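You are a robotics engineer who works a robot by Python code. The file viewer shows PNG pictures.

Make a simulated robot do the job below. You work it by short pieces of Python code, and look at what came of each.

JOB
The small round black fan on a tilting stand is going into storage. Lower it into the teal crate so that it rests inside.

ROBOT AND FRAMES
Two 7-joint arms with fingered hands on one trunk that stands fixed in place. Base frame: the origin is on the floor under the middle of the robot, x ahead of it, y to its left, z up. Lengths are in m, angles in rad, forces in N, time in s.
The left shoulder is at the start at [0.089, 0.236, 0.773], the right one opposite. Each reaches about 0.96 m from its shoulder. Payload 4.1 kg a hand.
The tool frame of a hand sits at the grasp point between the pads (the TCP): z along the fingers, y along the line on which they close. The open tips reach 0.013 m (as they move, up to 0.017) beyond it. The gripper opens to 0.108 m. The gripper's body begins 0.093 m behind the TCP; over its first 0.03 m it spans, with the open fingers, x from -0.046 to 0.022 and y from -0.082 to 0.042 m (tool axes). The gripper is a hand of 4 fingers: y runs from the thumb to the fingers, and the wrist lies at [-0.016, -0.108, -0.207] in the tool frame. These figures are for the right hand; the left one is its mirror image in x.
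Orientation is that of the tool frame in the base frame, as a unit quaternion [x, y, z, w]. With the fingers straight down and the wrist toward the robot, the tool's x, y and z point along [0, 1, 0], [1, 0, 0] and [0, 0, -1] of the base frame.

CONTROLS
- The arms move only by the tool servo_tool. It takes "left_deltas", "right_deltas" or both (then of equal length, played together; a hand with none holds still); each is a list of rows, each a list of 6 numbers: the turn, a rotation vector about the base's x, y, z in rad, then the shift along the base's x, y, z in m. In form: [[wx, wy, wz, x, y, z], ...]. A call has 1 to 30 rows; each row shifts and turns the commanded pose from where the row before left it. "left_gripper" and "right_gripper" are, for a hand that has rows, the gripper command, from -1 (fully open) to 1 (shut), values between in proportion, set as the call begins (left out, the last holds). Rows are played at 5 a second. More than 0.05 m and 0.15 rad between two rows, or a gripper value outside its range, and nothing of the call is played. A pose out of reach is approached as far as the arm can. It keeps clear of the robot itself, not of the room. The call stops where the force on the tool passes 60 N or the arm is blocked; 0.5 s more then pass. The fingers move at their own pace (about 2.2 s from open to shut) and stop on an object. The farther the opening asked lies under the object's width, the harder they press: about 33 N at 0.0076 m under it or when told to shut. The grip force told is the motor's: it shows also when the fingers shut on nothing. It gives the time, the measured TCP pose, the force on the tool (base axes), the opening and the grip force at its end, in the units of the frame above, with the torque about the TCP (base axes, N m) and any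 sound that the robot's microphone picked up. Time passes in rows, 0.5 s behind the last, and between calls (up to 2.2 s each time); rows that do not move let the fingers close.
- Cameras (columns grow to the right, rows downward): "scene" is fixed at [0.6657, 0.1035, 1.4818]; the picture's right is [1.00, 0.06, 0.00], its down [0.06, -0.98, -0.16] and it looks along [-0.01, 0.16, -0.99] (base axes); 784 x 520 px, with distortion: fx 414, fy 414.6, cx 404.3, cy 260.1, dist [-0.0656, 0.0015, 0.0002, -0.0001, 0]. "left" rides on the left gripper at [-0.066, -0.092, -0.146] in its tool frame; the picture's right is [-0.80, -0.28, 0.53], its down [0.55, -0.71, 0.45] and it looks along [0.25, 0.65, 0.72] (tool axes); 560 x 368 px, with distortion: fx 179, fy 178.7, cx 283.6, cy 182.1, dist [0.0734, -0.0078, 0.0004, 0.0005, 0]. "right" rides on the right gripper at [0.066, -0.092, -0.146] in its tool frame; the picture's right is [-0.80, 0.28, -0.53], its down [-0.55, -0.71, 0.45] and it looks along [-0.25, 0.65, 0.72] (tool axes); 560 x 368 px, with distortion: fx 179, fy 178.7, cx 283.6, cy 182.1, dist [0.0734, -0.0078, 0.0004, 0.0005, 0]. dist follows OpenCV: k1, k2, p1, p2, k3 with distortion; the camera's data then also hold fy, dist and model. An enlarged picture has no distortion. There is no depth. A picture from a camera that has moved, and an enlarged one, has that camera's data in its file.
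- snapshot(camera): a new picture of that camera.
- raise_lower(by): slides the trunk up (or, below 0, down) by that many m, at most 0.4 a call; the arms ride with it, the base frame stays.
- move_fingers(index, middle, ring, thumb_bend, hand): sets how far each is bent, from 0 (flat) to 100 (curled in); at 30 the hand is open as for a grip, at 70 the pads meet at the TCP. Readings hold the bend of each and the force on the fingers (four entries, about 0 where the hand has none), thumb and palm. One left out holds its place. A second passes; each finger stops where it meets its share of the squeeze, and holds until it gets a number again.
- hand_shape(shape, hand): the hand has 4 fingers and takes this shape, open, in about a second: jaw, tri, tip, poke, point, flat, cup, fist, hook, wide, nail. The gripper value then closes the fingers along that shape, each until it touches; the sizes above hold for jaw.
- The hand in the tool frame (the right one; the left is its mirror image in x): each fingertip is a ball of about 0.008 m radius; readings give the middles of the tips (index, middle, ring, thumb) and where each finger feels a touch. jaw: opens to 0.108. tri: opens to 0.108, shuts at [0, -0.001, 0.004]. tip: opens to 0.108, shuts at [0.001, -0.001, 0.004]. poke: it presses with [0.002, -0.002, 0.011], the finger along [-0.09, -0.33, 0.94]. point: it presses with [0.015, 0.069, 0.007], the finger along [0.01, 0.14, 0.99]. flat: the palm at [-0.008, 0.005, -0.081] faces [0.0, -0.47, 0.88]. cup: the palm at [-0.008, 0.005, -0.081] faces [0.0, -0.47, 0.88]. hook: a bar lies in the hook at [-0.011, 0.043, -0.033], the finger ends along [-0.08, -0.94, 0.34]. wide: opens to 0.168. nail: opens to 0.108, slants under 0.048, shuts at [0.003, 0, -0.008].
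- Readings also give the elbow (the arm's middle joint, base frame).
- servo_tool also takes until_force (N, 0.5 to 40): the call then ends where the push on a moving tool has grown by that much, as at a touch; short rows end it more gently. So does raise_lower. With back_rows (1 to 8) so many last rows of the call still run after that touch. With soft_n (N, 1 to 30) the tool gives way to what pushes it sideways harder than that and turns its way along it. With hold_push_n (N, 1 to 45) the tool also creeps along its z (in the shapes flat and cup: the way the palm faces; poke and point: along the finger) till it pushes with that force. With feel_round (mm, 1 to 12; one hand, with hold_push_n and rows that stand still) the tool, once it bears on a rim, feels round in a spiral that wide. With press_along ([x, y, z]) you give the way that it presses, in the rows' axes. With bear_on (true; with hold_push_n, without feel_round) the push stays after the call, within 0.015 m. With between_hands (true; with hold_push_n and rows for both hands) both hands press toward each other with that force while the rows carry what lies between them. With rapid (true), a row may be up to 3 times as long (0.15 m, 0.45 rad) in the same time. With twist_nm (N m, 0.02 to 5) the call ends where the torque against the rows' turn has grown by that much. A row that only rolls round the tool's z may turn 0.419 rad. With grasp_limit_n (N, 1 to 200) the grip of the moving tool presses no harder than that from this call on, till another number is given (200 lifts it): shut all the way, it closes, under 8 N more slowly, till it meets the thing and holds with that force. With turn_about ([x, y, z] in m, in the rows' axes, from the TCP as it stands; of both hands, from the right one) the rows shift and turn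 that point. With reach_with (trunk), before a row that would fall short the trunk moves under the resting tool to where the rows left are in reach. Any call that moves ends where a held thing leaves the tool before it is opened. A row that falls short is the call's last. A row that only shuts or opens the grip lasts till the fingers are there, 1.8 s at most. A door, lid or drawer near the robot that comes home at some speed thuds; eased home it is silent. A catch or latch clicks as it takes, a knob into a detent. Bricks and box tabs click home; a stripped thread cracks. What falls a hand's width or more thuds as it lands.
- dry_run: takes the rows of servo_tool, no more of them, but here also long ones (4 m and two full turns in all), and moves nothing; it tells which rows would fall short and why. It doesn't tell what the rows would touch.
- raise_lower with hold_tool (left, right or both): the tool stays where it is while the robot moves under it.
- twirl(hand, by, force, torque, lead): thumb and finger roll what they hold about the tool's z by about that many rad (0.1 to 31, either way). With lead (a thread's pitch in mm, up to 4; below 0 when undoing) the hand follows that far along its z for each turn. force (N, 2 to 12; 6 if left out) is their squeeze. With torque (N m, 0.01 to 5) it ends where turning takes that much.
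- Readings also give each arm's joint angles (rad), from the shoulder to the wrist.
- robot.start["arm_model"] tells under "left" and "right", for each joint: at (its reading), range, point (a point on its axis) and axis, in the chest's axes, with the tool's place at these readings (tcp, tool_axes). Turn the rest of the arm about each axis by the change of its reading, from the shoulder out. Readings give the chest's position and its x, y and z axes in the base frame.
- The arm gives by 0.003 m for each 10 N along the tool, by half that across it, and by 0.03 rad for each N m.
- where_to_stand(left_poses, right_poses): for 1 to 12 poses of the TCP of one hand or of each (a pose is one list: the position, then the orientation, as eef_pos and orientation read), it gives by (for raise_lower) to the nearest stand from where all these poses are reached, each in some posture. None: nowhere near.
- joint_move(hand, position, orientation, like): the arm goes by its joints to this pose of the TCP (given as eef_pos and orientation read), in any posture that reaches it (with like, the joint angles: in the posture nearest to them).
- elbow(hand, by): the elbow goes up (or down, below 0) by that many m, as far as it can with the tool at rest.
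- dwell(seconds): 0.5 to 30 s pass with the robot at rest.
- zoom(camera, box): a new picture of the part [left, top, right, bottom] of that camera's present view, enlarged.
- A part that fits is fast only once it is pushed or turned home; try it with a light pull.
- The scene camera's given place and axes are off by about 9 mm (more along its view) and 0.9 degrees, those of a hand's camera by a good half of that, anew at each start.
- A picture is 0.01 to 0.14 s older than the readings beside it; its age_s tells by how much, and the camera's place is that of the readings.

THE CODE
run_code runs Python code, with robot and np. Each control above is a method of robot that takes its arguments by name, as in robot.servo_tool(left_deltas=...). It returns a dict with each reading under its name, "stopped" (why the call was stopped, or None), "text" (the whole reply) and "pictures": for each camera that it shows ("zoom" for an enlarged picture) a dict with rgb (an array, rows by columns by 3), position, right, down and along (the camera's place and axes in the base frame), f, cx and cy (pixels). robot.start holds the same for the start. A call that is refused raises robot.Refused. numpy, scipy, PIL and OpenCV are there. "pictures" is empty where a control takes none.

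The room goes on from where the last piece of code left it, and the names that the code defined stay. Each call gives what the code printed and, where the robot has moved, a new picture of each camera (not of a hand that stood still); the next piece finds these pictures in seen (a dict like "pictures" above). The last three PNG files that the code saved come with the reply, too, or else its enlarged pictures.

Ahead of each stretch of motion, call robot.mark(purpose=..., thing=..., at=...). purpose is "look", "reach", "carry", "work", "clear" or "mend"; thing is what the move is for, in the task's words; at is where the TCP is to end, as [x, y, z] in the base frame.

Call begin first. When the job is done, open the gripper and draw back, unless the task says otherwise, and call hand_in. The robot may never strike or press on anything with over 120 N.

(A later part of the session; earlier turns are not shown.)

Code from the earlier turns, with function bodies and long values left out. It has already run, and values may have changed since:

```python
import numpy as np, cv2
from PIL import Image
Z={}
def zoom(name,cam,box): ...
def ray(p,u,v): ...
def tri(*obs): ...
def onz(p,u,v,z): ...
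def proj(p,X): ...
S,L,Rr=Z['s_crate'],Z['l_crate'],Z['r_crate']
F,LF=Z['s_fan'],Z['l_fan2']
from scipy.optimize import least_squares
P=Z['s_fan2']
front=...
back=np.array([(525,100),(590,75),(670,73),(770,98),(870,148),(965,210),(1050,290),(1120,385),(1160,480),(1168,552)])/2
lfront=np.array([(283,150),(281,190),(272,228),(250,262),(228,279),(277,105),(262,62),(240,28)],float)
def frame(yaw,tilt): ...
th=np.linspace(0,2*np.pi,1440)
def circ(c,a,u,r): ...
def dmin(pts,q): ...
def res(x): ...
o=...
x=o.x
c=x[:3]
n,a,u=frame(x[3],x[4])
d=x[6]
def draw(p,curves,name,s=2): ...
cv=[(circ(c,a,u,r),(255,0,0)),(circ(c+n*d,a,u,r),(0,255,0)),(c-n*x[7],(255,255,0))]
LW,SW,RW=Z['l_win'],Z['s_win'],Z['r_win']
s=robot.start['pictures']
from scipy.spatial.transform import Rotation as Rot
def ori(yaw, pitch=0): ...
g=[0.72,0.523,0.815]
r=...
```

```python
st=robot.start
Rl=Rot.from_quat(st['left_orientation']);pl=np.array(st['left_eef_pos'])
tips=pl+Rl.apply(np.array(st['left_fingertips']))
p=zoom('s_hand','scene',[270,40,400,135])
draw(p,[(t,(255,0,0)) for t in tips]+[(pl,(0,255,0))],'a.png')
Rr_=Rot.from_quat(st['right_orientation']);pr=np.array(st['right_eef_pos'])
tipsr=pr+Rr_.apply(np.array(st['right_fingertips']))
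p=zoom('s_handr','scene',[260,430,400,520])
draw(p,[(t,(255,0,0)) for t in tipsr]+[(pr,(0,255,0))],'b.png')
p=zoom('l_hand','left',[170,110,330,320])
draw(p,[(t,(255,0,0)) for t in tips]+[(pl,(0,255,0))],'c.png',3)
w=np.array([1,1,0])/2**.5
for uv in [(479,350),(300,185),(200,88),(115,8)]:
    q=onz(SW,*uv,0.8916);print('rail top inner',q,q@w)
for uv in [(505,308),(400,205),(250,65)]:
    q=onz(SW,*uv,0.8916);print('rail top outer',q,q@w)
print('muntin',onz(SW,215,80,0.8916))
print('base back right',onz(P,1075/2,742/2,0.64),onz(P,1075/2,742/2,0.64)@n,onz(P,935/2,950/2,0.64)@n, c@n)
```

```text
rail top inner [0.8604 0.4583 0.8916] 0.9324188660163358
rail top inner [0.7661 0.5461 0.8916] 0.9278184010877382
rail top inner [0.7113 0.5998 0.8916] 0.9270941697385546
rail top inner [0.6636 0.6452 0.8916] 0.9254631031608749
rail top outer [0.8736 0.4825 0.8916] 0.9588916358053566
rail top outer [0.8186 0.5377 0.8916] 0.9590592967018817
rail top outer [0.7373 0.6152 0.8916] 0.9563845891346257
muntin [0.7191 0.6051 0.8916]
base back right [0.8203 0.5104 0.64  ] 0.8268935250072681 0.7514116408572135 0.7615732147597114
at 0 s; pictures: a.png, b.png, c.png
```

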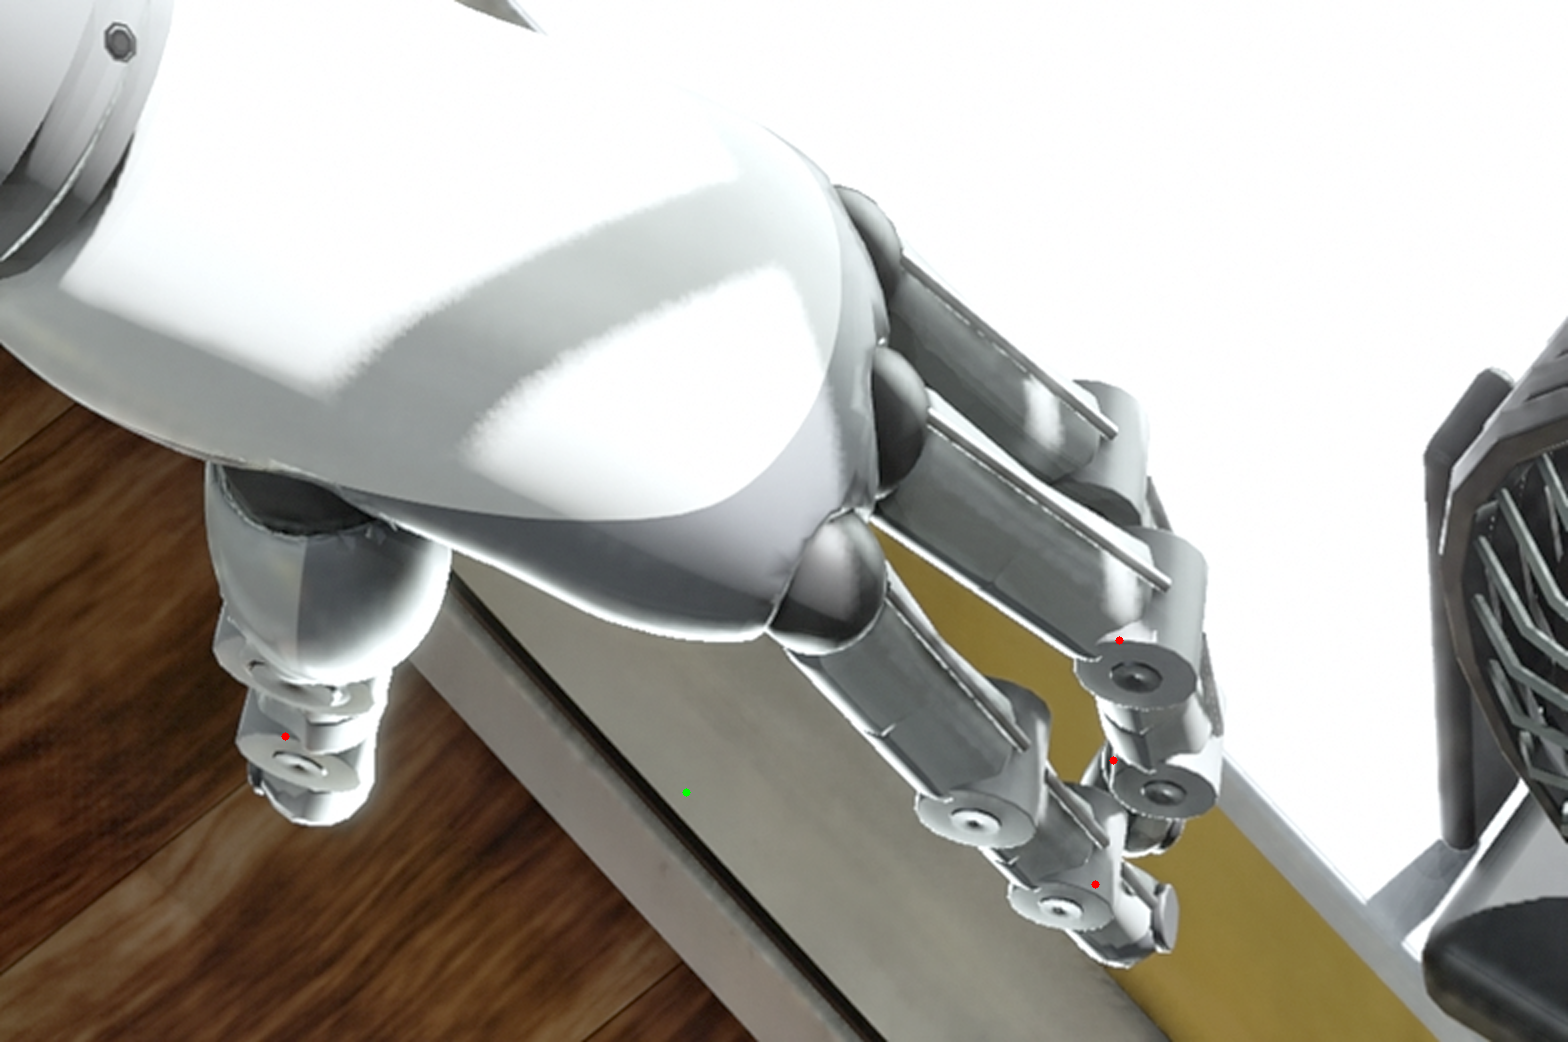

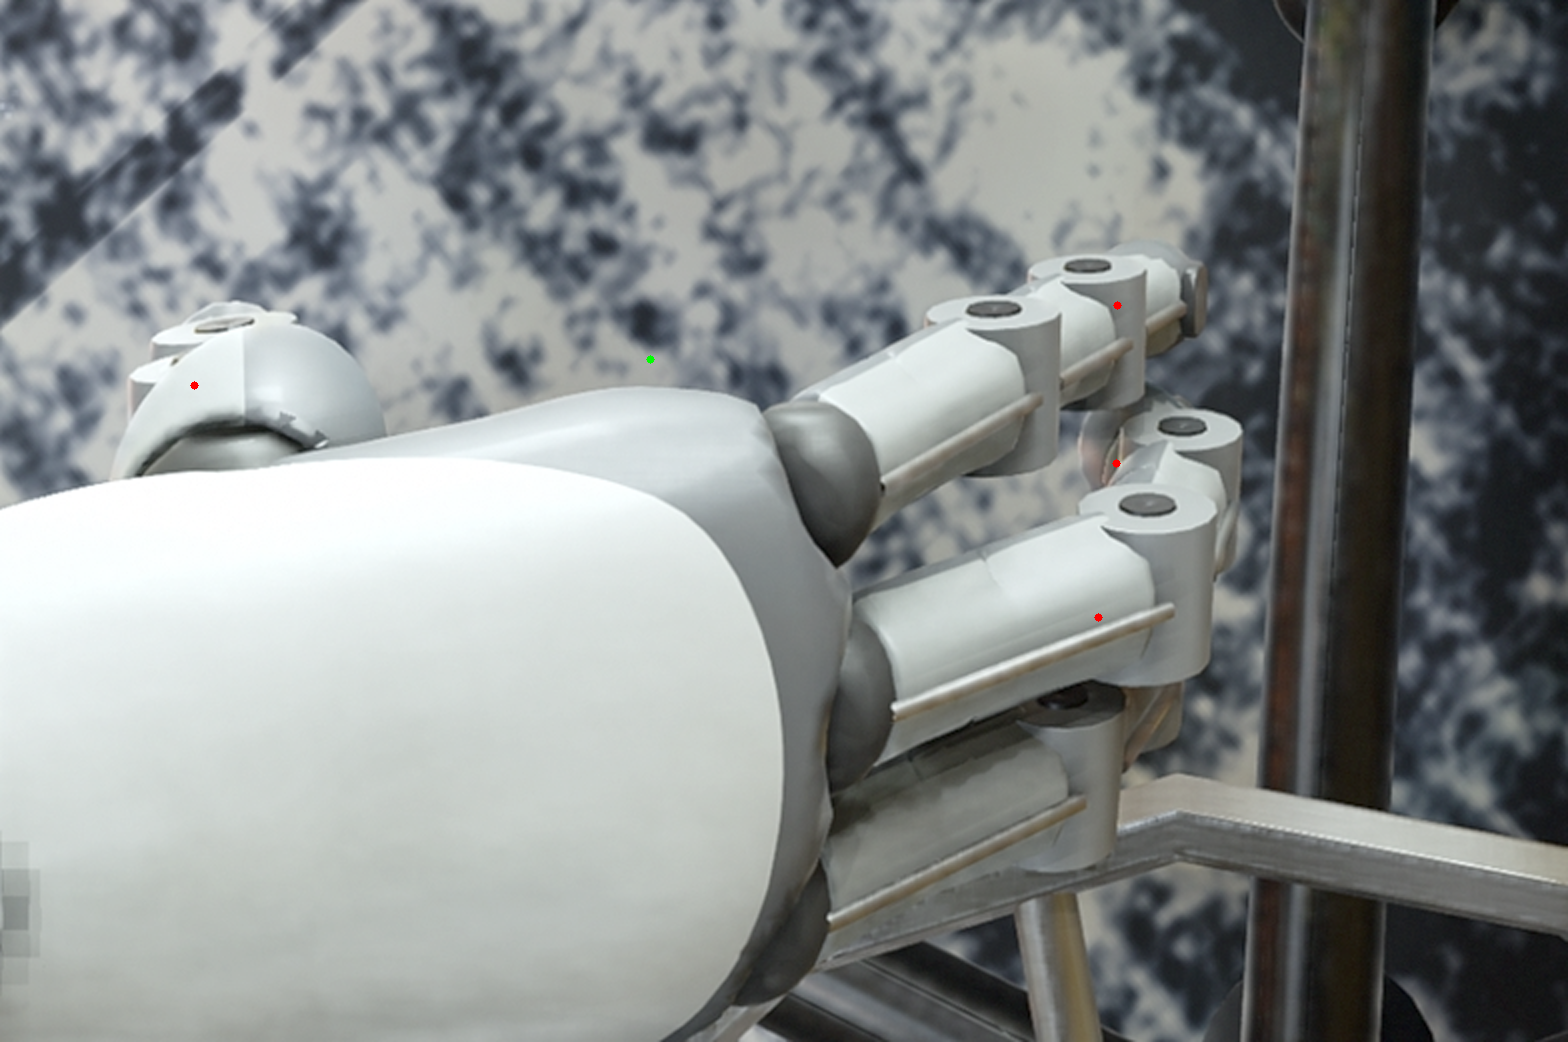

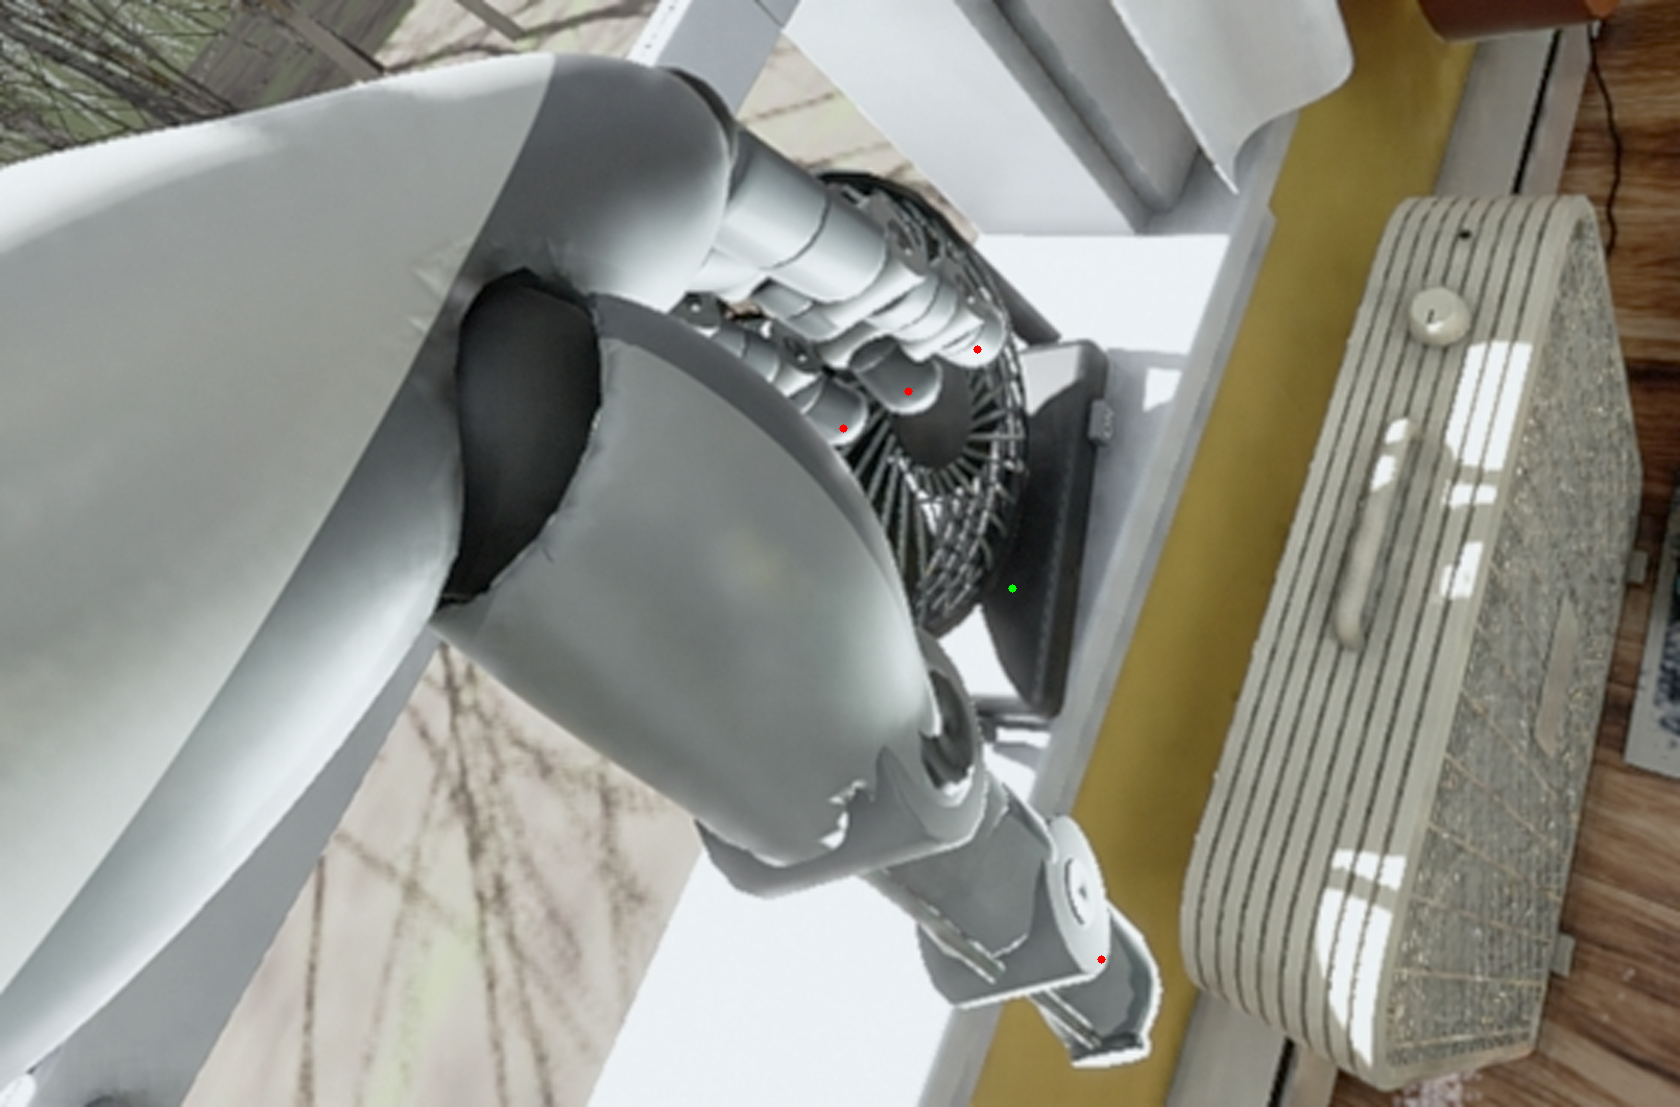

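```python
kinks=np.array([(768,440),(822,485),(868,535),(912,585),(928,635),(945,680),(948,715),(510,355),(550,350),(480,360),(450,385),(515,570),(548,612),(590,655),(635,692),(683,722),(730,750),(925,745)])/2
c=x[:3];n,a,u=frame(x[3],x[4])
def rk(y): return dmin(kinks,proj(P,circ(c-n*y[1],a,u,y[0])))
ok=least_squares(rk,[0.07,0.015],diff_step=1e-3);print(ok.x,np.round(ok.fun,1))
inner=np.array([(410,330),(440,280),(490,245),(575,248),(660,270),(750,310),(840,372),(930,455),(1000,550),(1035,640),(1040,720)])/2
oi=least_squares(lambda y:dmin(inner,proj(P,circ(c-n*y[1],a,u,y[0]))),[0.09,0.003],diff_step=1e-3);print(oi.x,np.round(oi.fun,1))
draw(P,[(circ(c-n*ok.x[1],a,u,ok.x[0]),(255,0,0)),(circ(c+n*(x[6]+ok.x[1]),a,u,ok.x[0]),(0,255,0)),(circ(c+n*(x[6]+0.02),a,u,0.028),(0,255,255))],'a.png')
p=zoom('r_stand','right',[190,190,420,368]);draw(p,[],'b.png')
p=zoom('s_stand','scene',[300,390,520,520]);draw(p,[],'c.png')
```

```text
[0.0722 0.0156] [1.  1.2 1.9 1.3 2.8 0.1 2.2 1.2 0.7 2.4 4.8 3.4 2.3 1.2 0.4 0.6 1.5 1.6]
[0.092  0.0043] [0.1 2.1 1.9 0.8 0.6 0.6 0.4 0.2 0.2 1.  1.5]
at 0 s; pictures: a.png, b.png, c.png
```

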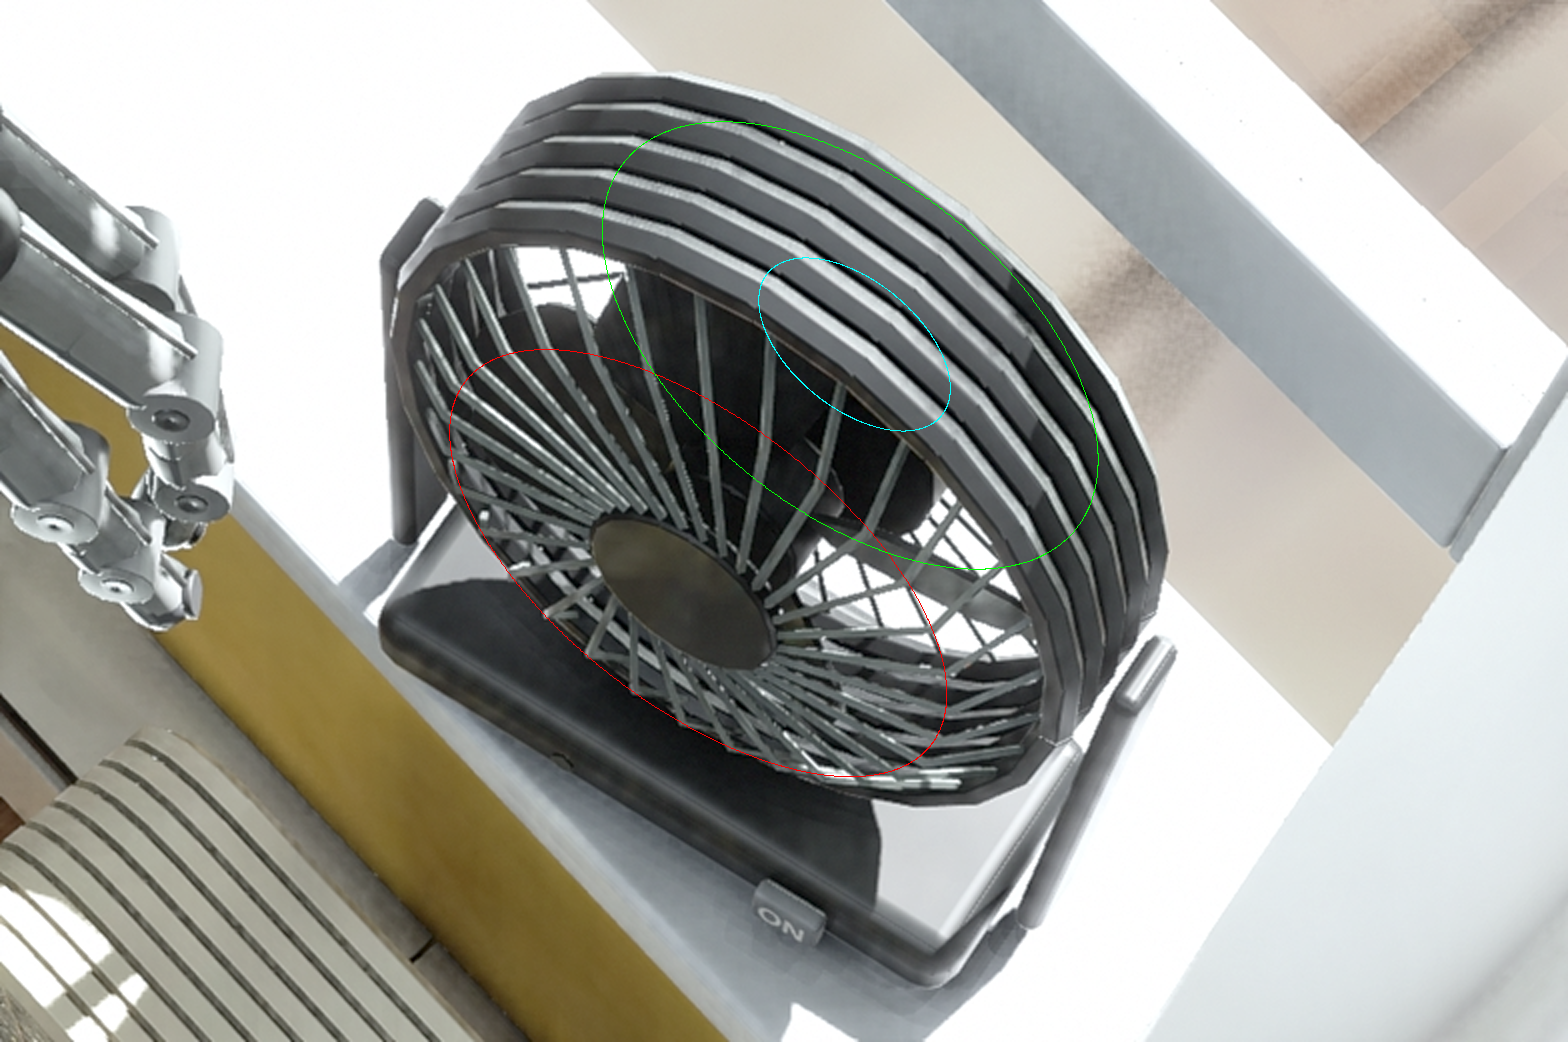

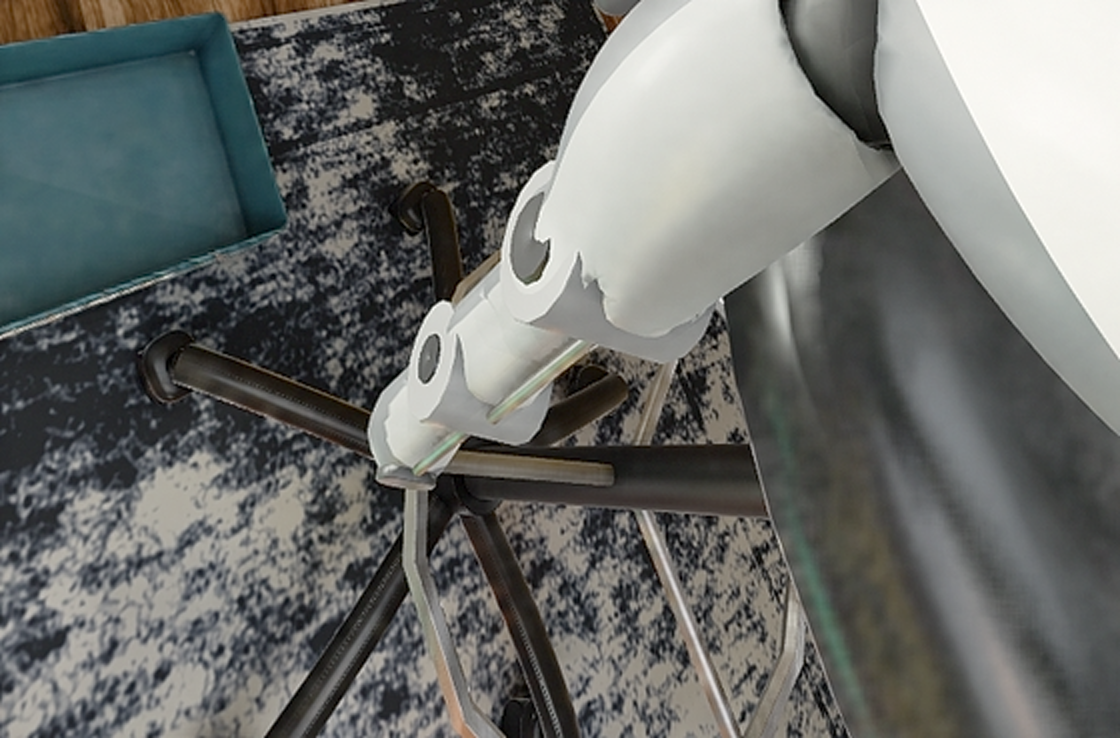

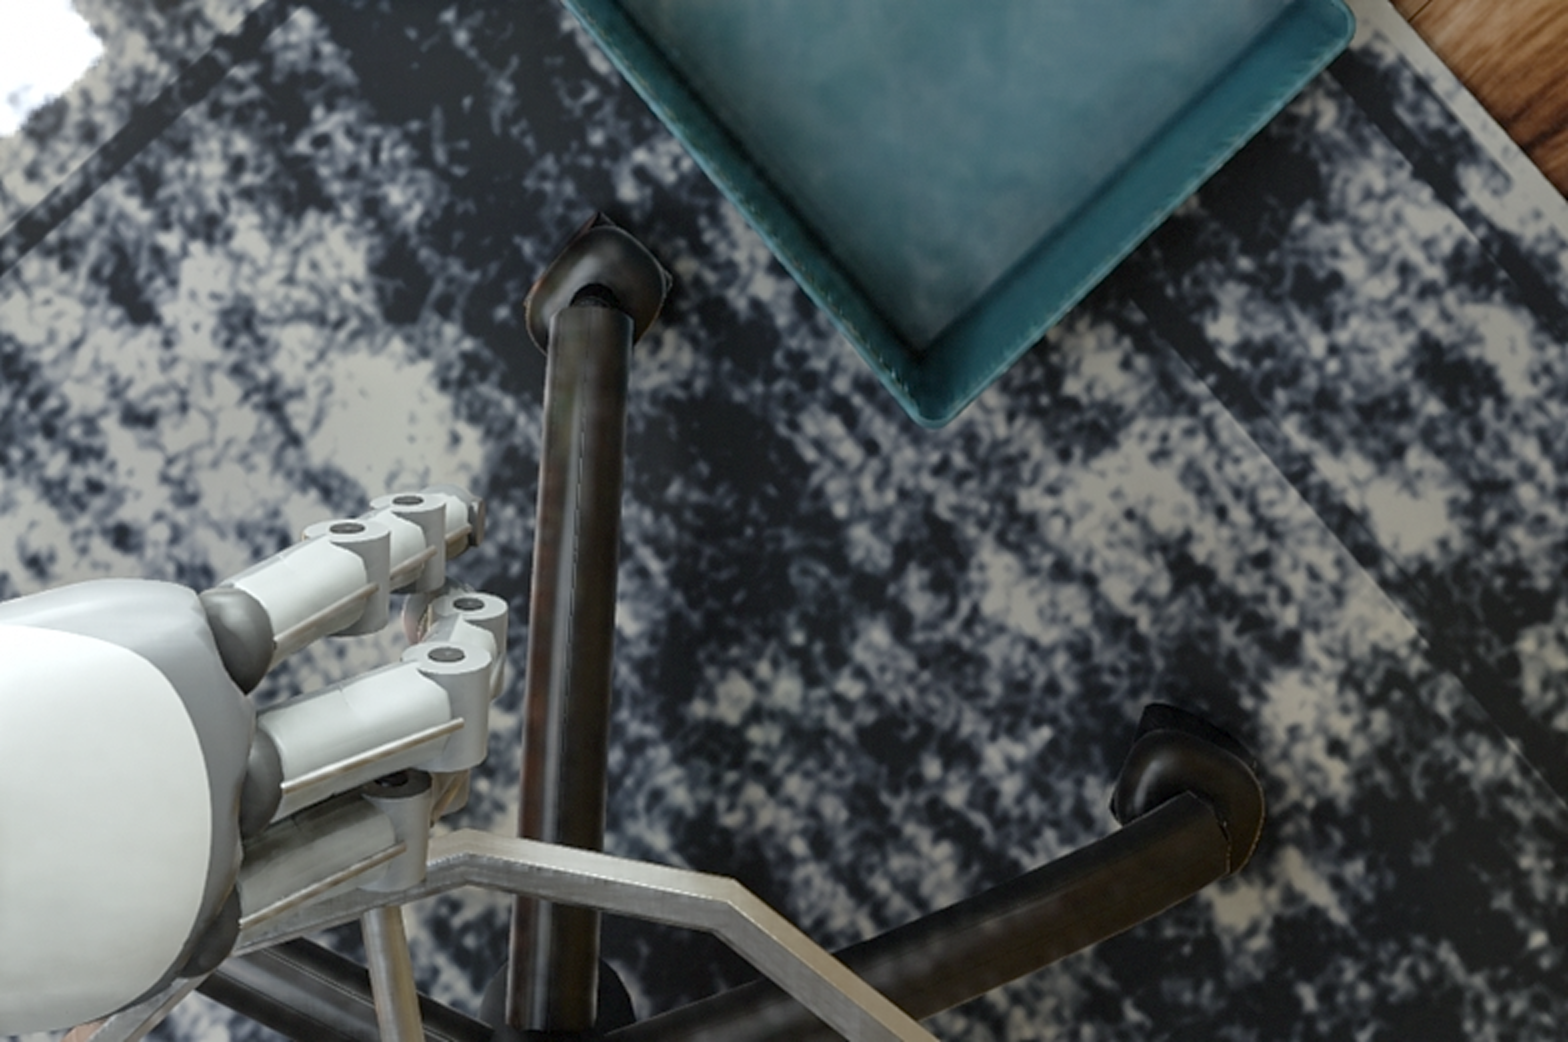

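```python
SS,RS=Z['s_stand'],Z['r_stand']
hub=tri((SS,555/2,1030/2),(RS,450/2,497/2));print('hub',hub)
print('leg2',tri((SS,1185/2,790/2),(RS,415/2,205/2)))
R0=robot.start['pictures']['right']
p=zoom('r_seat','right',[300,60,560,368]);draw(p,[],'a.png')
g=(np.clip((R0['rgb']/255.)**0.6,0,1)*255).astype(np.uint8)
Image.fromarray(g).resize((1680,1104),Image.LANCZOS).save('b.png')
for z in [0.55,0.6,0.65,0.7,0.75,0.8]:
    q=np.array([onz(RS,uu/2,vv/2,z) for uu,vv in [(725,300),(745,420),(770,520),(800,610),(850,735)]])
    print(z,np.linalg.norm(q[:,:2]-hub[0][:2],axis=1),q[0],q[-1])
for z in [0.25,0.3,0.35,0.4,0.45,0.5]:
    q=np.array([onz(SS,uu/2,vv/2,z) for uu,vv in [(470,835),(735,880),(240,930)]])
    print('ring',z,np.linalg.norm(q[:,:2]-hub[0][:2],axis=1),q[0])
```

```text
hub (array([ 0.6135, -0.5281,  0.1123]), [0.0158, 0.0158])
leg2 (array([ 0.9027, -0.4137,  0.0594]), [0.0042, 0.0042])
0.55 [0.1272 0.0462 0.0155 0.0669 0.1363] [ 0.7326 -0.4835  0.55  ] [ 0.5102 -0.6169  0.55  ]
0.6 [0.1299 0.0731 0.0517 0.0655 0.1115] [ 0.7024 -0.4334  0.6   ] [ 0.5046 -0.5521  0.6   ]
0.65 [0.1563 0.1231 0.1093 0.1072 0.1215] [ 0.6723 -0.3833  0.65  ] [ 0.499  -0.4872  0.65  ]
0.7 [0.197  0.1777 0.1676 0.1615 0.1599] [ 0.6421 -0.3332  0.7   ] [ 0.4935 -0.4224  0.7   ]
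0.75 [0.245  0.2336 0.2259 0.2192 0.2118] [ 0.6119 -0.2831  0.75  ] [ 0.4879 -0.3575  0.75  ]
0.8 [0.2968 0.2902 0.2844 0.2782 0.2695] [ 0.5818 -0.233   0.8   ] [ 0.4824 -0.2926  0.8   ]
ring 0.25 [0.1481 0.1576 0.1558] [ 0.5871 -0.3824  0.25  ]
ring 0.3 [0.1671 0.1747 0.1665] [ 0.5903 -0.3627  0.3   ]
ring 0.35 [0.1862 0.1924 0.1794] [ 0.5934 -0.3429  0.35  ]
ring 0.4 [0.2056 0.2106 0.194 ] [ 0.5966 -0.3232  0.4   ]
ring 0.45 [0.225  0.2291 0.21  ] [ 0.5998 -0.3035  0.45  ]
ring 0.5 [0.2446 0.2478 0.2271] [ 0.603  -0.2838  0.5   ]
at 0 s; pictures: a.png, b.png
```

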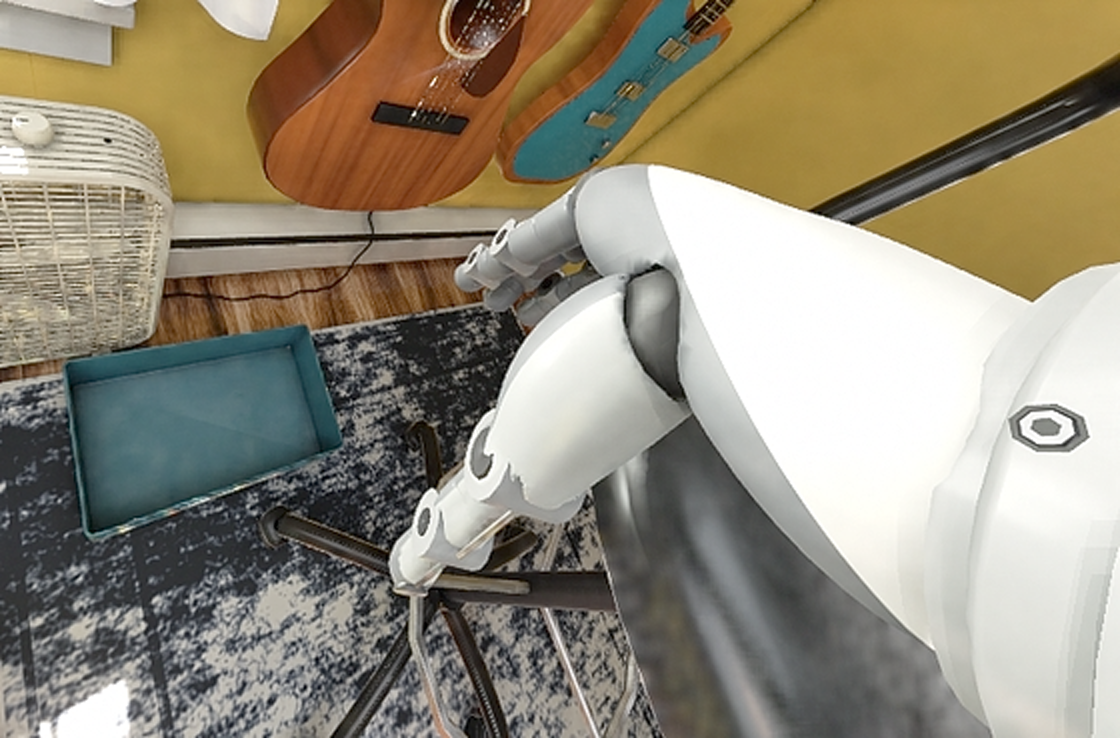

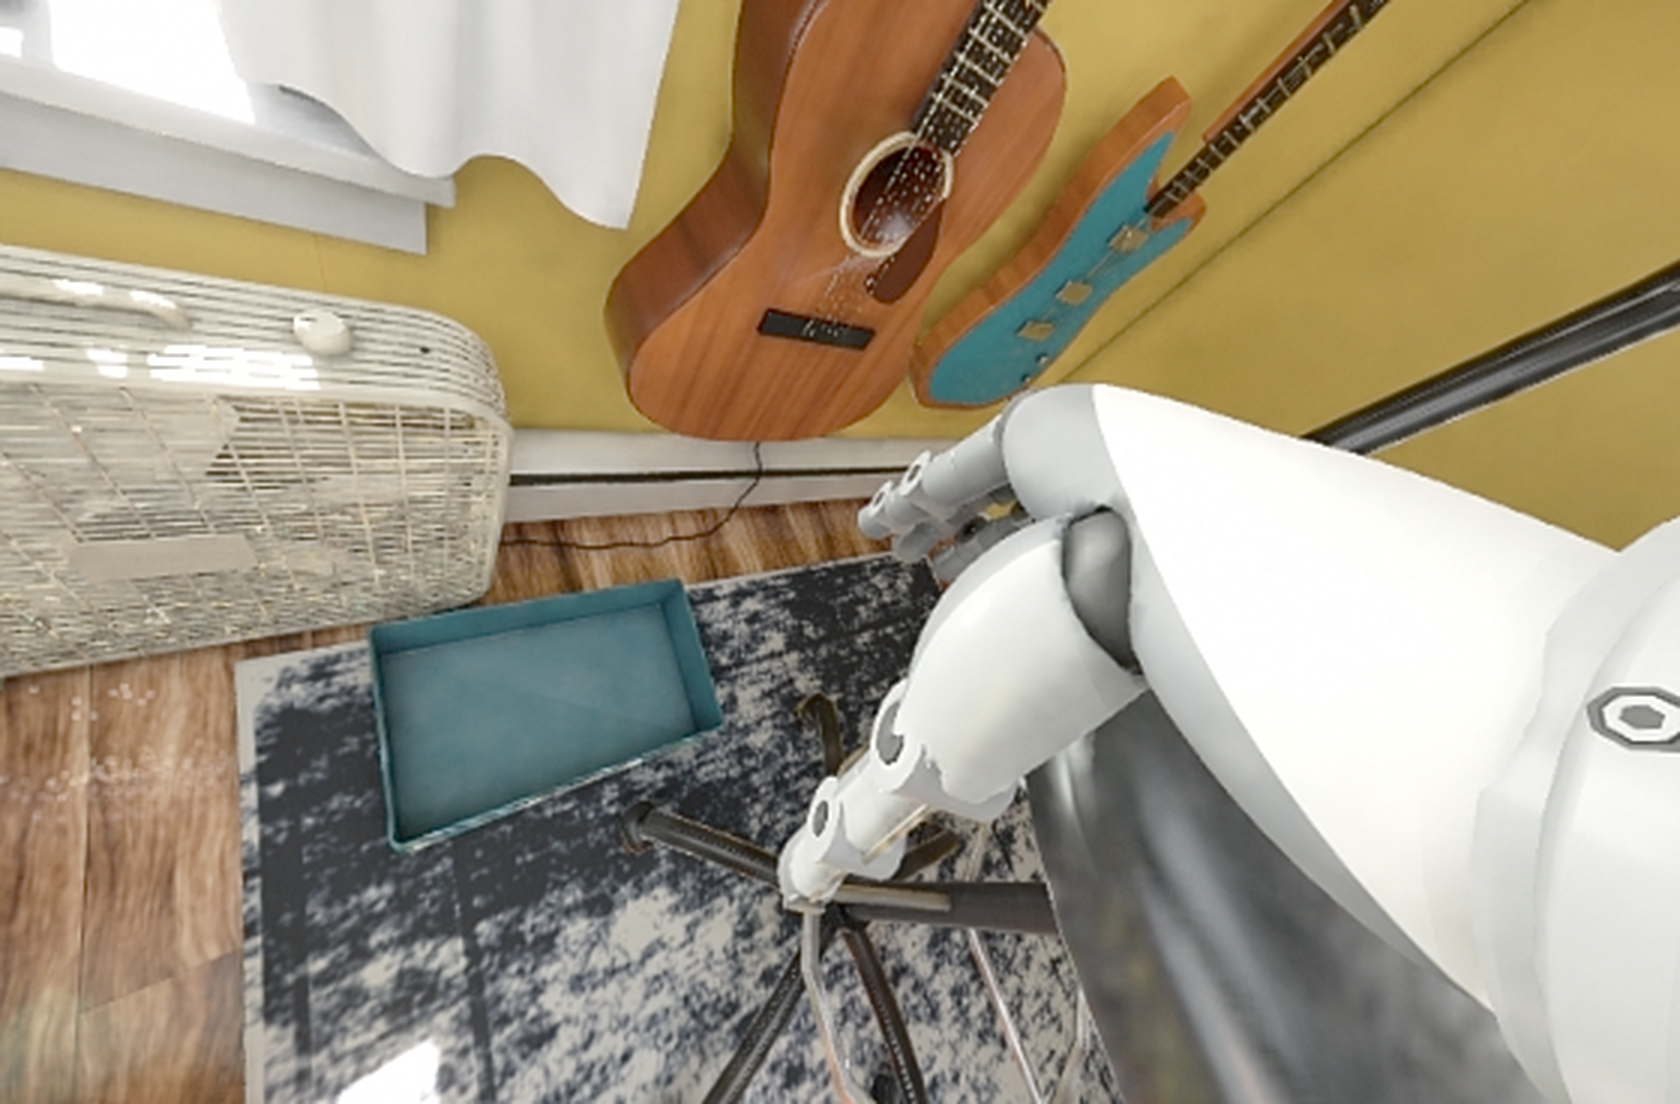

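```python
UP=np.array([0,0,1.])
def gori(yaw,roll,pitch):
    yaw,roll,pitch=np.radians([yaw,roll,pitch])
    n=np.array([np.cos(yaw),np.sin(yaw),0]);a=np.array([np.sin(yaw),-np.cos(yaw),0])
    z0=np.sin(roll)*a-np.cos(roll)*UP
    z=z0*np.cos(pitch)+n*np.sin(pitch);y=n*np.cos(pitch)-z0*np.sin(pitch)
    return Rot.from_matrix(np.stack([np.cross(y,z),y,z],1))
def long_rows(p0,R0,wps):
    rows=[]
    for p,R in wps:
        rows.append(list((R*R0.inv()).as_rotvec())+list(np.array(p)-p0));p0,R0=np.array(p),R
    return rows
C=c+n*x[6]/2
yawF=60.
nF=np.array([np.cos(np.radians(yawF)),np.sin(np.radians(yawF)),0]);aF=np.array([nF[1],-nF[0],0])
def fw(aa,nn,uu): return C+aa*aF+nn*nF+uu*UP
for roll,pitch in [(35,8),(45,8),(55,8)]:
    Rg=gori(60,roll,pitch);Rp=gori(45,roll,pitch)
    wps=[(fw(-.085,-.025,.135),Rg),(fw(0,0,.06),Rg),(fw(0,-.03,.085),Rg),([.58,.25,.85],Rp),([.64,.08,.62],Rp),([.705,.0,.38],Rp),([.705,.0,.21],Rp)]
    r=robot.dry_run(left_deltas=long_rows(pl,Rl,wps));print(roll,pitch,r['text'])
    print(robot.where_to_stand(left_poses=[list(p)+list(R.as_quat()) for p,R in wps])['text'])
```

```text
35 8 every row is in reach
left fingertips at the last pose, as now bent (base frame): [[0.753, 0.037, 0.218], [0.743, 0.049, 0.208], [0.73, 0.061, 0.201], [0.664, -0.045, 0.197]]
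by: -0.1
45 8 every row is in reach
left fingertips at the last pose, as now bent (base frame): [[0.752, 0.039, 0.219], [0.743, 0.049, 0.206], [0.732, 0.06, 0.196], [0.665, -0.046, 0.197]]
by: -0.1
55 8 every row is in reach
left fingertips at the last pose, as now bent (base frame): [[0.751, 0.04, 0.219], [0.744, 0.048, 0.204], [0.734, 0.058, 0.192], [0.667, -0.048, 0.198]]
by: -0.1
at 0 s; pictures: scene
```

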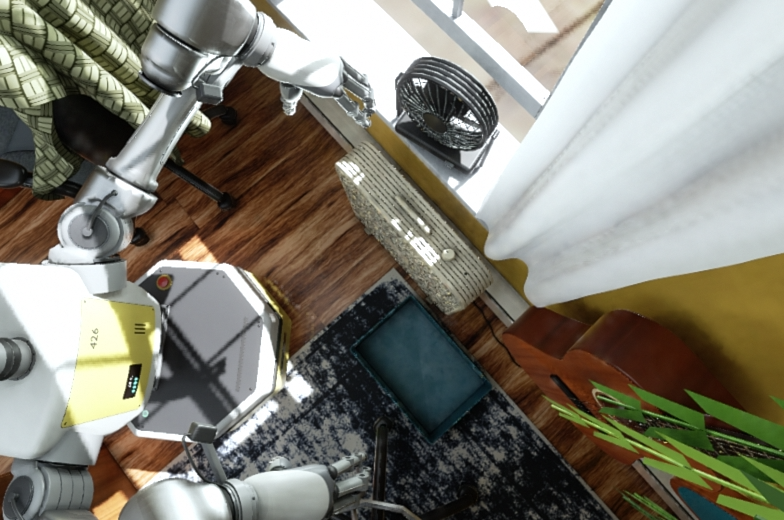

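```python
HR,RSe=Z['s_handr'],Z['r_seat']
for nm,s_,r_ in [('idxPIP',(995,309),(503,237)),('idxDIP',(1088,265),(470,268)),('tip',(1150,295),(470,280))]:
    X,e=tri((HR,s_[0]/2,s_[1]/2),(RSe,r_[0]/2,r_[1]/2));print(nm,Rr_.inv().apply(X-pr),e)
for nm,s_,zt in [('idxMCP',(820,480),-.075),('midMCP',(835,700),-.08),('ringMCP',(780,920),-.08),('midPIPcap',(1148,504),-.042),('midDIPcap',(1182,426),-.018),('ringPIPcap',(1062,700),-.042),('idxPIPcap',(995,309),-.042),('idxDIPcap',(1088,265),-.018),('idxtip',(1150,295),.004)]:
    print(nm,Rr_.inv().apply(onz(HR,s_[0]/2,s_[1]/2,pr[2]-zt)-pr))
```

```text
idxPIP [ 0.0192  0.0497 -0.0416] [0.0023, 0.0023]
idxDIP [ 0.0157  0.058  -0.0097] [0.0024, 0.0024]
tip [0.0084 0.0653 0.0037] [0.0025, 0.0025]
idxMCP [ 0.0118  0.035  -0.075 ]
midMCP [-0.0099  0.0396 -0.0799]
ringMCP [-0.0334  0.0354 -0.0799]
midPIPcap [ 0.0004  0.0709 -0.0419]
midDIPcap [ 0.0018  0.0727 -0.0179]
ringPIPcap [-0.0227  0.0621 -0.0419]
idxPIPcap [ 0.0217  0.0501 -0.042 ]
idxDIPcap [ 0.0206  0.059  -0.0179]
idxtip [0.0109 0.0656 0.0041]
at 0 s; pictures: none, as the robot has not moved
```

```python
chains=[[(-.010,.031,-.075),(-.010,.046,-.042),(-.010,.055,-.018),(-.009,.061,.004)],
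        [(.012,.035,-.08),(.011,.066,-.042),(.010,.068,-.018),(.0105,.062,.004)],
        [(.035,.031,-.08),(.034,.058,-.042),(.031,.064,-.02),(.028,.062,0)],
        [(.005,-.045,-.085),(.005,-.055,-.055),(.006,-.06,-.022),(.007,-.061,.002)]]
HP=[];HRad=[];HI=[]
for i,ch in enumerate(chains):
    ch=np.array(ch)
    for k in range(3):
        for t in np.linspace(0,1,5)[:-1] if k<2 else np.linspace(0,1,5):
            HP.append(ch[k]*(1-t)+ch[k+1]*t);HRad.append(0.009 if i<3 else [0.016,0.011,0.009][k]);HI.append(i)
for xx in [-.012,.008,.03]:
    for yy in [-.02,0.005,.02]:
        HP.append([xx,yy+0.0047,-0.081+(yy-.005)*.47/.88-0.0088]);HRad.append(0.01);HI.append(4)
HP=np.array(HP);HRad=np.array(HRad);HI=np.array(HI)
prof=np.array([(0,.041),(.028,.041),(.072,.037),(.092,.025),(.1,.021),(.1,0)])
def fan_d(X,C_=None,nF_=None):
    C_=C if C_ is None else C_; nF_=nF if nF_ is None else nF_
    Y=X-C_;h=np.abs(Y@nF_);rr=np.sqrt(np.maximum((Y**2).sum(1)-h**2,0));q=np.stack([rr,h],1)
    d=np.full(len(X),9.);ins=np.ones(len(X),bool)
    for A,B in zip(prof[:-1],prof[1:]):
        e=B-A;t=np.clip((q-A)@e/(e@e),0,1);d=np.minimum(d,np.linalg.norm(q-A-np.outer(t,e),axis=1))
        ins&=(q-A)@np.array([-e[1],e[0]])<0
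    return np.where(ins,-d,d)
W0,ZB=0.927,0.85
def rail_d(X):
    dw=W0-X@w;dz=ZB-X[:,2]
    return np.where((dw>0)&(dz>0),np.hypot(dw,dz),np.maximum(dw,dz))
def clear(p,R):
    X=p+R.apply(HP);f=fan_d(X)-HRad;return [f[HI==i].min() for i in range(5)],(rail_d(X)-HRad).min()
for roll in [0,30,45,55,65]:
  for pitch in [0,8,16]:
    R=gori(60,roll,pitch);out=[]
    for uu in [0.05,0.06]:
        best=None
        for nn in np.arange(-.03,.02,.001):
            p=fw(0,nn,uu);f,rl=clear(p,R);m=min(min(f),rl)
            if best is None or m>best[0]:best=(m,nn,np.round(np.array(f)*1000),round(rl*1000))
        out.append(f'u{uu} m={best[0]*1000:.1f} n={best[1]:.3f} f={best[2]} rail={best[3]}')
    print(roll,pitch,' | '.join(out))
```

```text
0 0 u0.05 m=-6.1 n=-0.014 f=[-6. -0.  1. 26. 22.] rail=-6 | u0.06 m=-5.3 n=-0.016 f=[-5. -1. -1. 30. 32.] rail=-5
0 8 u0.05 m=-4.3 n=-0.012 f=[-4.  2.  3. 23. 25.] rail=-4 | u0.06 m=-4.0 n=-0.015 f=[-3.  0.  1. 27. 35.] rail=-4
0 16 u0.05 m=-4.9 n=-0.009 f=[-5.  5.  5. 17. 26.] rail=-5 | u0.06 m=-1.9 n=-0.013 f=[-2.  2.  4. 22. 36.] rail=-2
30 0 u0.05 m=-1.2 n=-0.009 f=[-1.  4.  4. 20. 15.] rail=-1 | u0.06 m=-2.4 n=-0.014 f=[-2.  0.  0. 27. 24.] rail=-2
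30 8 u0.05 m=-0.8 n=-0.007 f=[-1.  7.  4. 18. 18.] rail=-1 | u0.06 m=-0.3 n=-0.012 f=[ 0.  3.  2. 24. 26.] rail=0
30 16 u0.05 m=-0.9 n=-0.003 f=[-0.  9.  4. 11. 19.] rail=-1 | u0.06 m=-0.0 n=-0.010 f=[ 0.  4.  3. 19. 27.] rail=0
45 0 u0.05 m=3.9 n=-0.003 f=[ 4. 10.  6. 14.  7.] rail=4 | u0.06 m=0.3 n=-0.011 f=[ 0.  3.  2. 23. 15.] rail=1
45 8 u0.05 m=2.4 n=-0.001 f=[ 3.  8.  3. 12. 10.] rail=2 | u0.06 m=1.7 n=-0.009 f=[ 2.  6.  2. 21. 17.] rail=2
45 16 u0.05 m=0.9 n=0.003 f=[ 1.  8.  1.  5. 11.] rail=1 | u0.06 m=0.4 n=-0.007 f=[ 1.  7.  1. 16. 18.] rail=0
55 0 u0.05 m=2.8 n=0.003 f=[ 8. 12.  7.  7.  3.] rail=3 | u0.06 m=2.4 n=-0.007 f=[ 4.  7.  2. 18.  8.] rail=3
55 8 u0.05 m=2.8 n=0.005 f=[6. 9. 3. 6. 4.] rail=3 | u0.06 m=0.8 n=-0.004 f=[ 4.  9.  1. 16. 10.] rail=1
55 16 u0.05 m=-0.5 n=0.009 f=[ 3.  6. -0. -0.  5.] rail=1 | u0.06 m=-1.5 n=-0.001 f=[ 3.  8. -2. 11. 11.] rail=-1
65 0 u0.05 m=1.4 n=0.007 f=[11. 13.  7.  2.  1.] rail=5 | u0.06 m=0.6 n=0.000 f=[ 9. 10.  3. 11.  1.] rail=1
65 8 u0.05 m=-1.8 n=0.013 f=[10. 10.  4. -2. -2.] rail=4 | u0.06 m=-0.3 n=0.003 f=[6. 8. 1. 9. 2.] rail=0
65 16 u0.05 m=-2.9 n=0.011 f=[ 2.  4. -3. -2. -2.] rail=5 | u0.06 m=-2.7 n=0.008 f=[ 6.  7. -2.  2.  3.] rail=-3
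at 0 s; pictures: none, as the robot has not moved
```

```python
from scipy.interpolate import CubicSpline
from scipy.spatial.transform import Slerp
AM=robot.start['arm_model']['left']
def fk(q,st,AM=AM):
    Rc=np.array(st['chest axes']).T;pc=np.array(st['chest position'])
    Rt=np.eye(3);t=np.zeros(3);pts=[];axs=[]
    for i in range(7):
        p_=Rt@np.array(AM['point'][i])+t;ax=Rt@np.array(AM['axis'][i]);ax/=np.linalg.norm(ax)
        pts.append(Rc@p_+pc);axs.append(Rc@ax)
        Ri=Rot.from_rotvec(ax*(q[i]-AM['at'][i])).as_matrix()
        Rt=Ri@Rt;t=Ri@(t-p_)+p_
    return Rc@(Rt@np.array(AM['tcp'])+t)+pc,Rot.from_matrix(Rc@Rt@np.array(AM['tool_axes']).T),np.array(pts),np.array(axs)
def ik_path(q,st,poses):
    q=np.array(q,float);out=[];rg=np.array(AM['range'])
    for p,R in poses:
        for it in range(30):
            p_,R_,pts,axs=fk(q,st);e=np.r_[p-p_,(R*R_.inv()).as_rotvec()]
            J=np.vstack([np.cross(axs,p_-pts).T,axs.T])
            q=np.clip(q+0.5*J.T@np.linalg.solve(J@J.T+1e-5*np.eye(6),e),rg[:,0],rg[:,1])
        out.append((q.copy(),pts.copy(),np.linalg.norm(e)))
    return out
def path(p0,R0,wps,N,ease=(1,1),rotw=0.25):
    ps=np.array([p0]+[np.array(p,float) for p,_ in wps]);Rs=Rot.concatenate([R0]+[R for _,R in wps])
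    seg=[max(np.linalg.norm(ps[i+1]-ps[i]),rotw*(Rs[i+1]*Rs[i].inv()).magnitude(),1e-4) for i in range(len(ps)-1)]
    s=np.r_[0,np.cumsum(seg)];cs=CubicSpline(s,ps,bc_type='natural');sl=Slerp(s,Rs)
    k=(np.arange(N)+.5)/N;v=np.ones(N)
    if ease[0]: v*=np.clip(k/.25,0,1)**.8
    if ease[1]: v*=np.clip((1-k)/.3,0,1)**.8
    ss=np.clip(np.cumsum(v)/v.sum()*s[-1],0,s[-1])
    return [(cs(t),sl(t)) for t in ss]
def torows(p0,R0,poses):
    rows=np.array(long_rows(np.array(p0),R0,poses));print('max step',np.linalg.norm(rows[:,3:],axis=1).max(),np.linalg.norm(rows[:,:3],axis=1).max());return rows.tolist()
Rg=gori(60,52,2)
pre=fw(-.12,-.012,.085)
po=path(pl,Rl,[(fw(-.135,-.09,.12),Slerp([0,1],Rot.concatenate([Rl,Rg]))(0.6)),(pre,Rg)],15)
rows=torows(pl,Rl,po)
for (p,R),(q,pts,e) in zip(po,ik_path(st['left_joint angles'],st,po)):
    f,rl=clear(p,R);print(p,np.round(min(f),3),np.round(rl,3),'elbow',pts[3],'wrist',pts[5],np.round(q,2),round(e,4))
print(robot.dry_run(left_deltas=rows)['text'])
for uv in [(228,200),(228,115),(138,238)]: print(onz(s['scene'],*uv,0.04))
for z in [.1,.3,.5]: print('blanket',onz(s['scene'],208,127,z))
p=zoom('s_chair','scene',[0,0,270,250])
```

```text
max step 0.019149085724073058 0.1201157378986027
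[0.523  0.4265 0.8938] 0.108 0.179 elbow [0.2649 0.5735 0.8168] wrist [0.412  0.4434 1.0993] [ 1.09  1.38 -0.04  1.98  1.51 -1.99  0.76] 0.0
[0.5245 0.4324 0.8938] 0.103 0.173 elbow [0.2593 0.5768 0.8127] wrist [0.4085 0.4516 1.0962] [ 1.05  1.39 -0.    1.98  1.49 -1.97  0.79] 0.0
[0.527  0.4414 0.8937] 0.096 0.163 elbow [0.2514 0.5813 0.8061] wrist [0.4033 0.4632 1.0913] [ 1.    1.4   0.04  1.98  1.47 -1.94  0.84] 0.0
[0.5305 0.4531 0.8933] 0.088 0.152 elbow [0.2425 0.5861 0.7964] wrist [0.3968 0.4775 1.084 ] [ 0.93  1.4   0.11  1.98  1.43 -1.91  0.9 ] 0.0
[0.5348 0.4656 0.8924] 0.08 0.139 elbow [0.2353 0.5898 0.7845] wrist [0.3906 0.4911 1.0751] [ 0.86  1.39  0.17  1.99  1.39 -1.88  0.97] 0.0
[0.5398 0.4781 0.8907] 0.074 0.127 elbow [0.2305 0.5921 0.7712] wrist [0.3856 0.5034 1.065 ] [ 0.79  1.38  0.24  1.99  1.34 -1.85  1.04] 0.0
[0.546  0.4908 0.888 ] 0.067 0.115 elbow [0.2276 0.5931 0.7567] wrist [0.3821 0.5143 1.0536] [ 0.73  1.36  0.29  2.    1.28 -1.83  1.11] 0.0
[0.5534 0.5036 0.8841] 0.061 0.102 elbow [0.2263 0.5928 0.7414] wrist [0.3805 0.524  1.0407] [ 0.68  1.33  0.33  2.    1.21 -1.8   1.18] 0.0
[0.5623 0.5165 0.8788] 0.056 0.088 elbow [0.2262 0.5913 0.7254] wrist [0.3811 0.5324 1.0262] [ 0.64  1.29  0.36  2.    1.14 -1.78  1.25] 0.0
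[0.5727 0.5296 0.872 ] 0.052 0.072 elbow [0.2273 0.5887 0.709 ] wrist [0.3841 0.5396 1.0104] [ 0.61  1.26  0.38  2.    1.06 -1.75  1.33] 0.0
[0.5842 0.5428 0.8643] 0.047 0.056 elbow [0.2293 0.5848 0.6927] wrist [0.3891 0.5456 0.9937] [ 0.58  1.22  0.38  1.99  0.98 -1.72  1.4 ] 0.0
[0.5942 0.5537 0.8574] 0.043 0.044 elbow [0.2317 0.5808 0.6797] wrist [0.3946 0.5498 0.9797] [ 0.57  1.18  0.38  1.99  0.91 -1.69  1.47] 0.0
[0.602  0.562  0.8519] 0.042 0.034 elbow [0.234  0.5773 0.67  ] wrist [0.3995 0.5526 0.969 ] [ 0.56  1.16  0.38  1.98  0.86 -1.67  1.51] 0.0
[0.6073 0.5675 0.8483] 0.043 0.026 elbow [0.2359 0.5747 0.6638] wrist [0.403  0.5542 0.9619] [ 0.55  1.14  0.38  1.97  0.83 -1.66  1.55] 0.0
[0.6095 0.5698 0.8467] 0.044 0.023 elbow [0.2367 0.5735 0.6612] wrist [0.4045 0.5548 0.959 ] [ 0.55  1.13  0.38  1.97  0.81 -1.65  1.56] 0.0
every row is in reach
left fingertips at the last pose, as now bent (base frame): [[0.648, 0.617, 0.852], [0.638, 0.624, 0.837], [0.626, 0.631, 0.826], [0.579, 0.516, 0.838]]
[-0.0078  0.5224  0.04  ]
[-0.0574  0.8592  0.04  ]
[-0.3283  0.3613  0.04  ]
blanket [-0.0953  0.7772  0.1   ]
blanket [0.0149 0.6797 0.3   ]
blanket [0.125  0.5822 0.5   ]
at 0 s; pictures: scene, 032_zoom.png
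```

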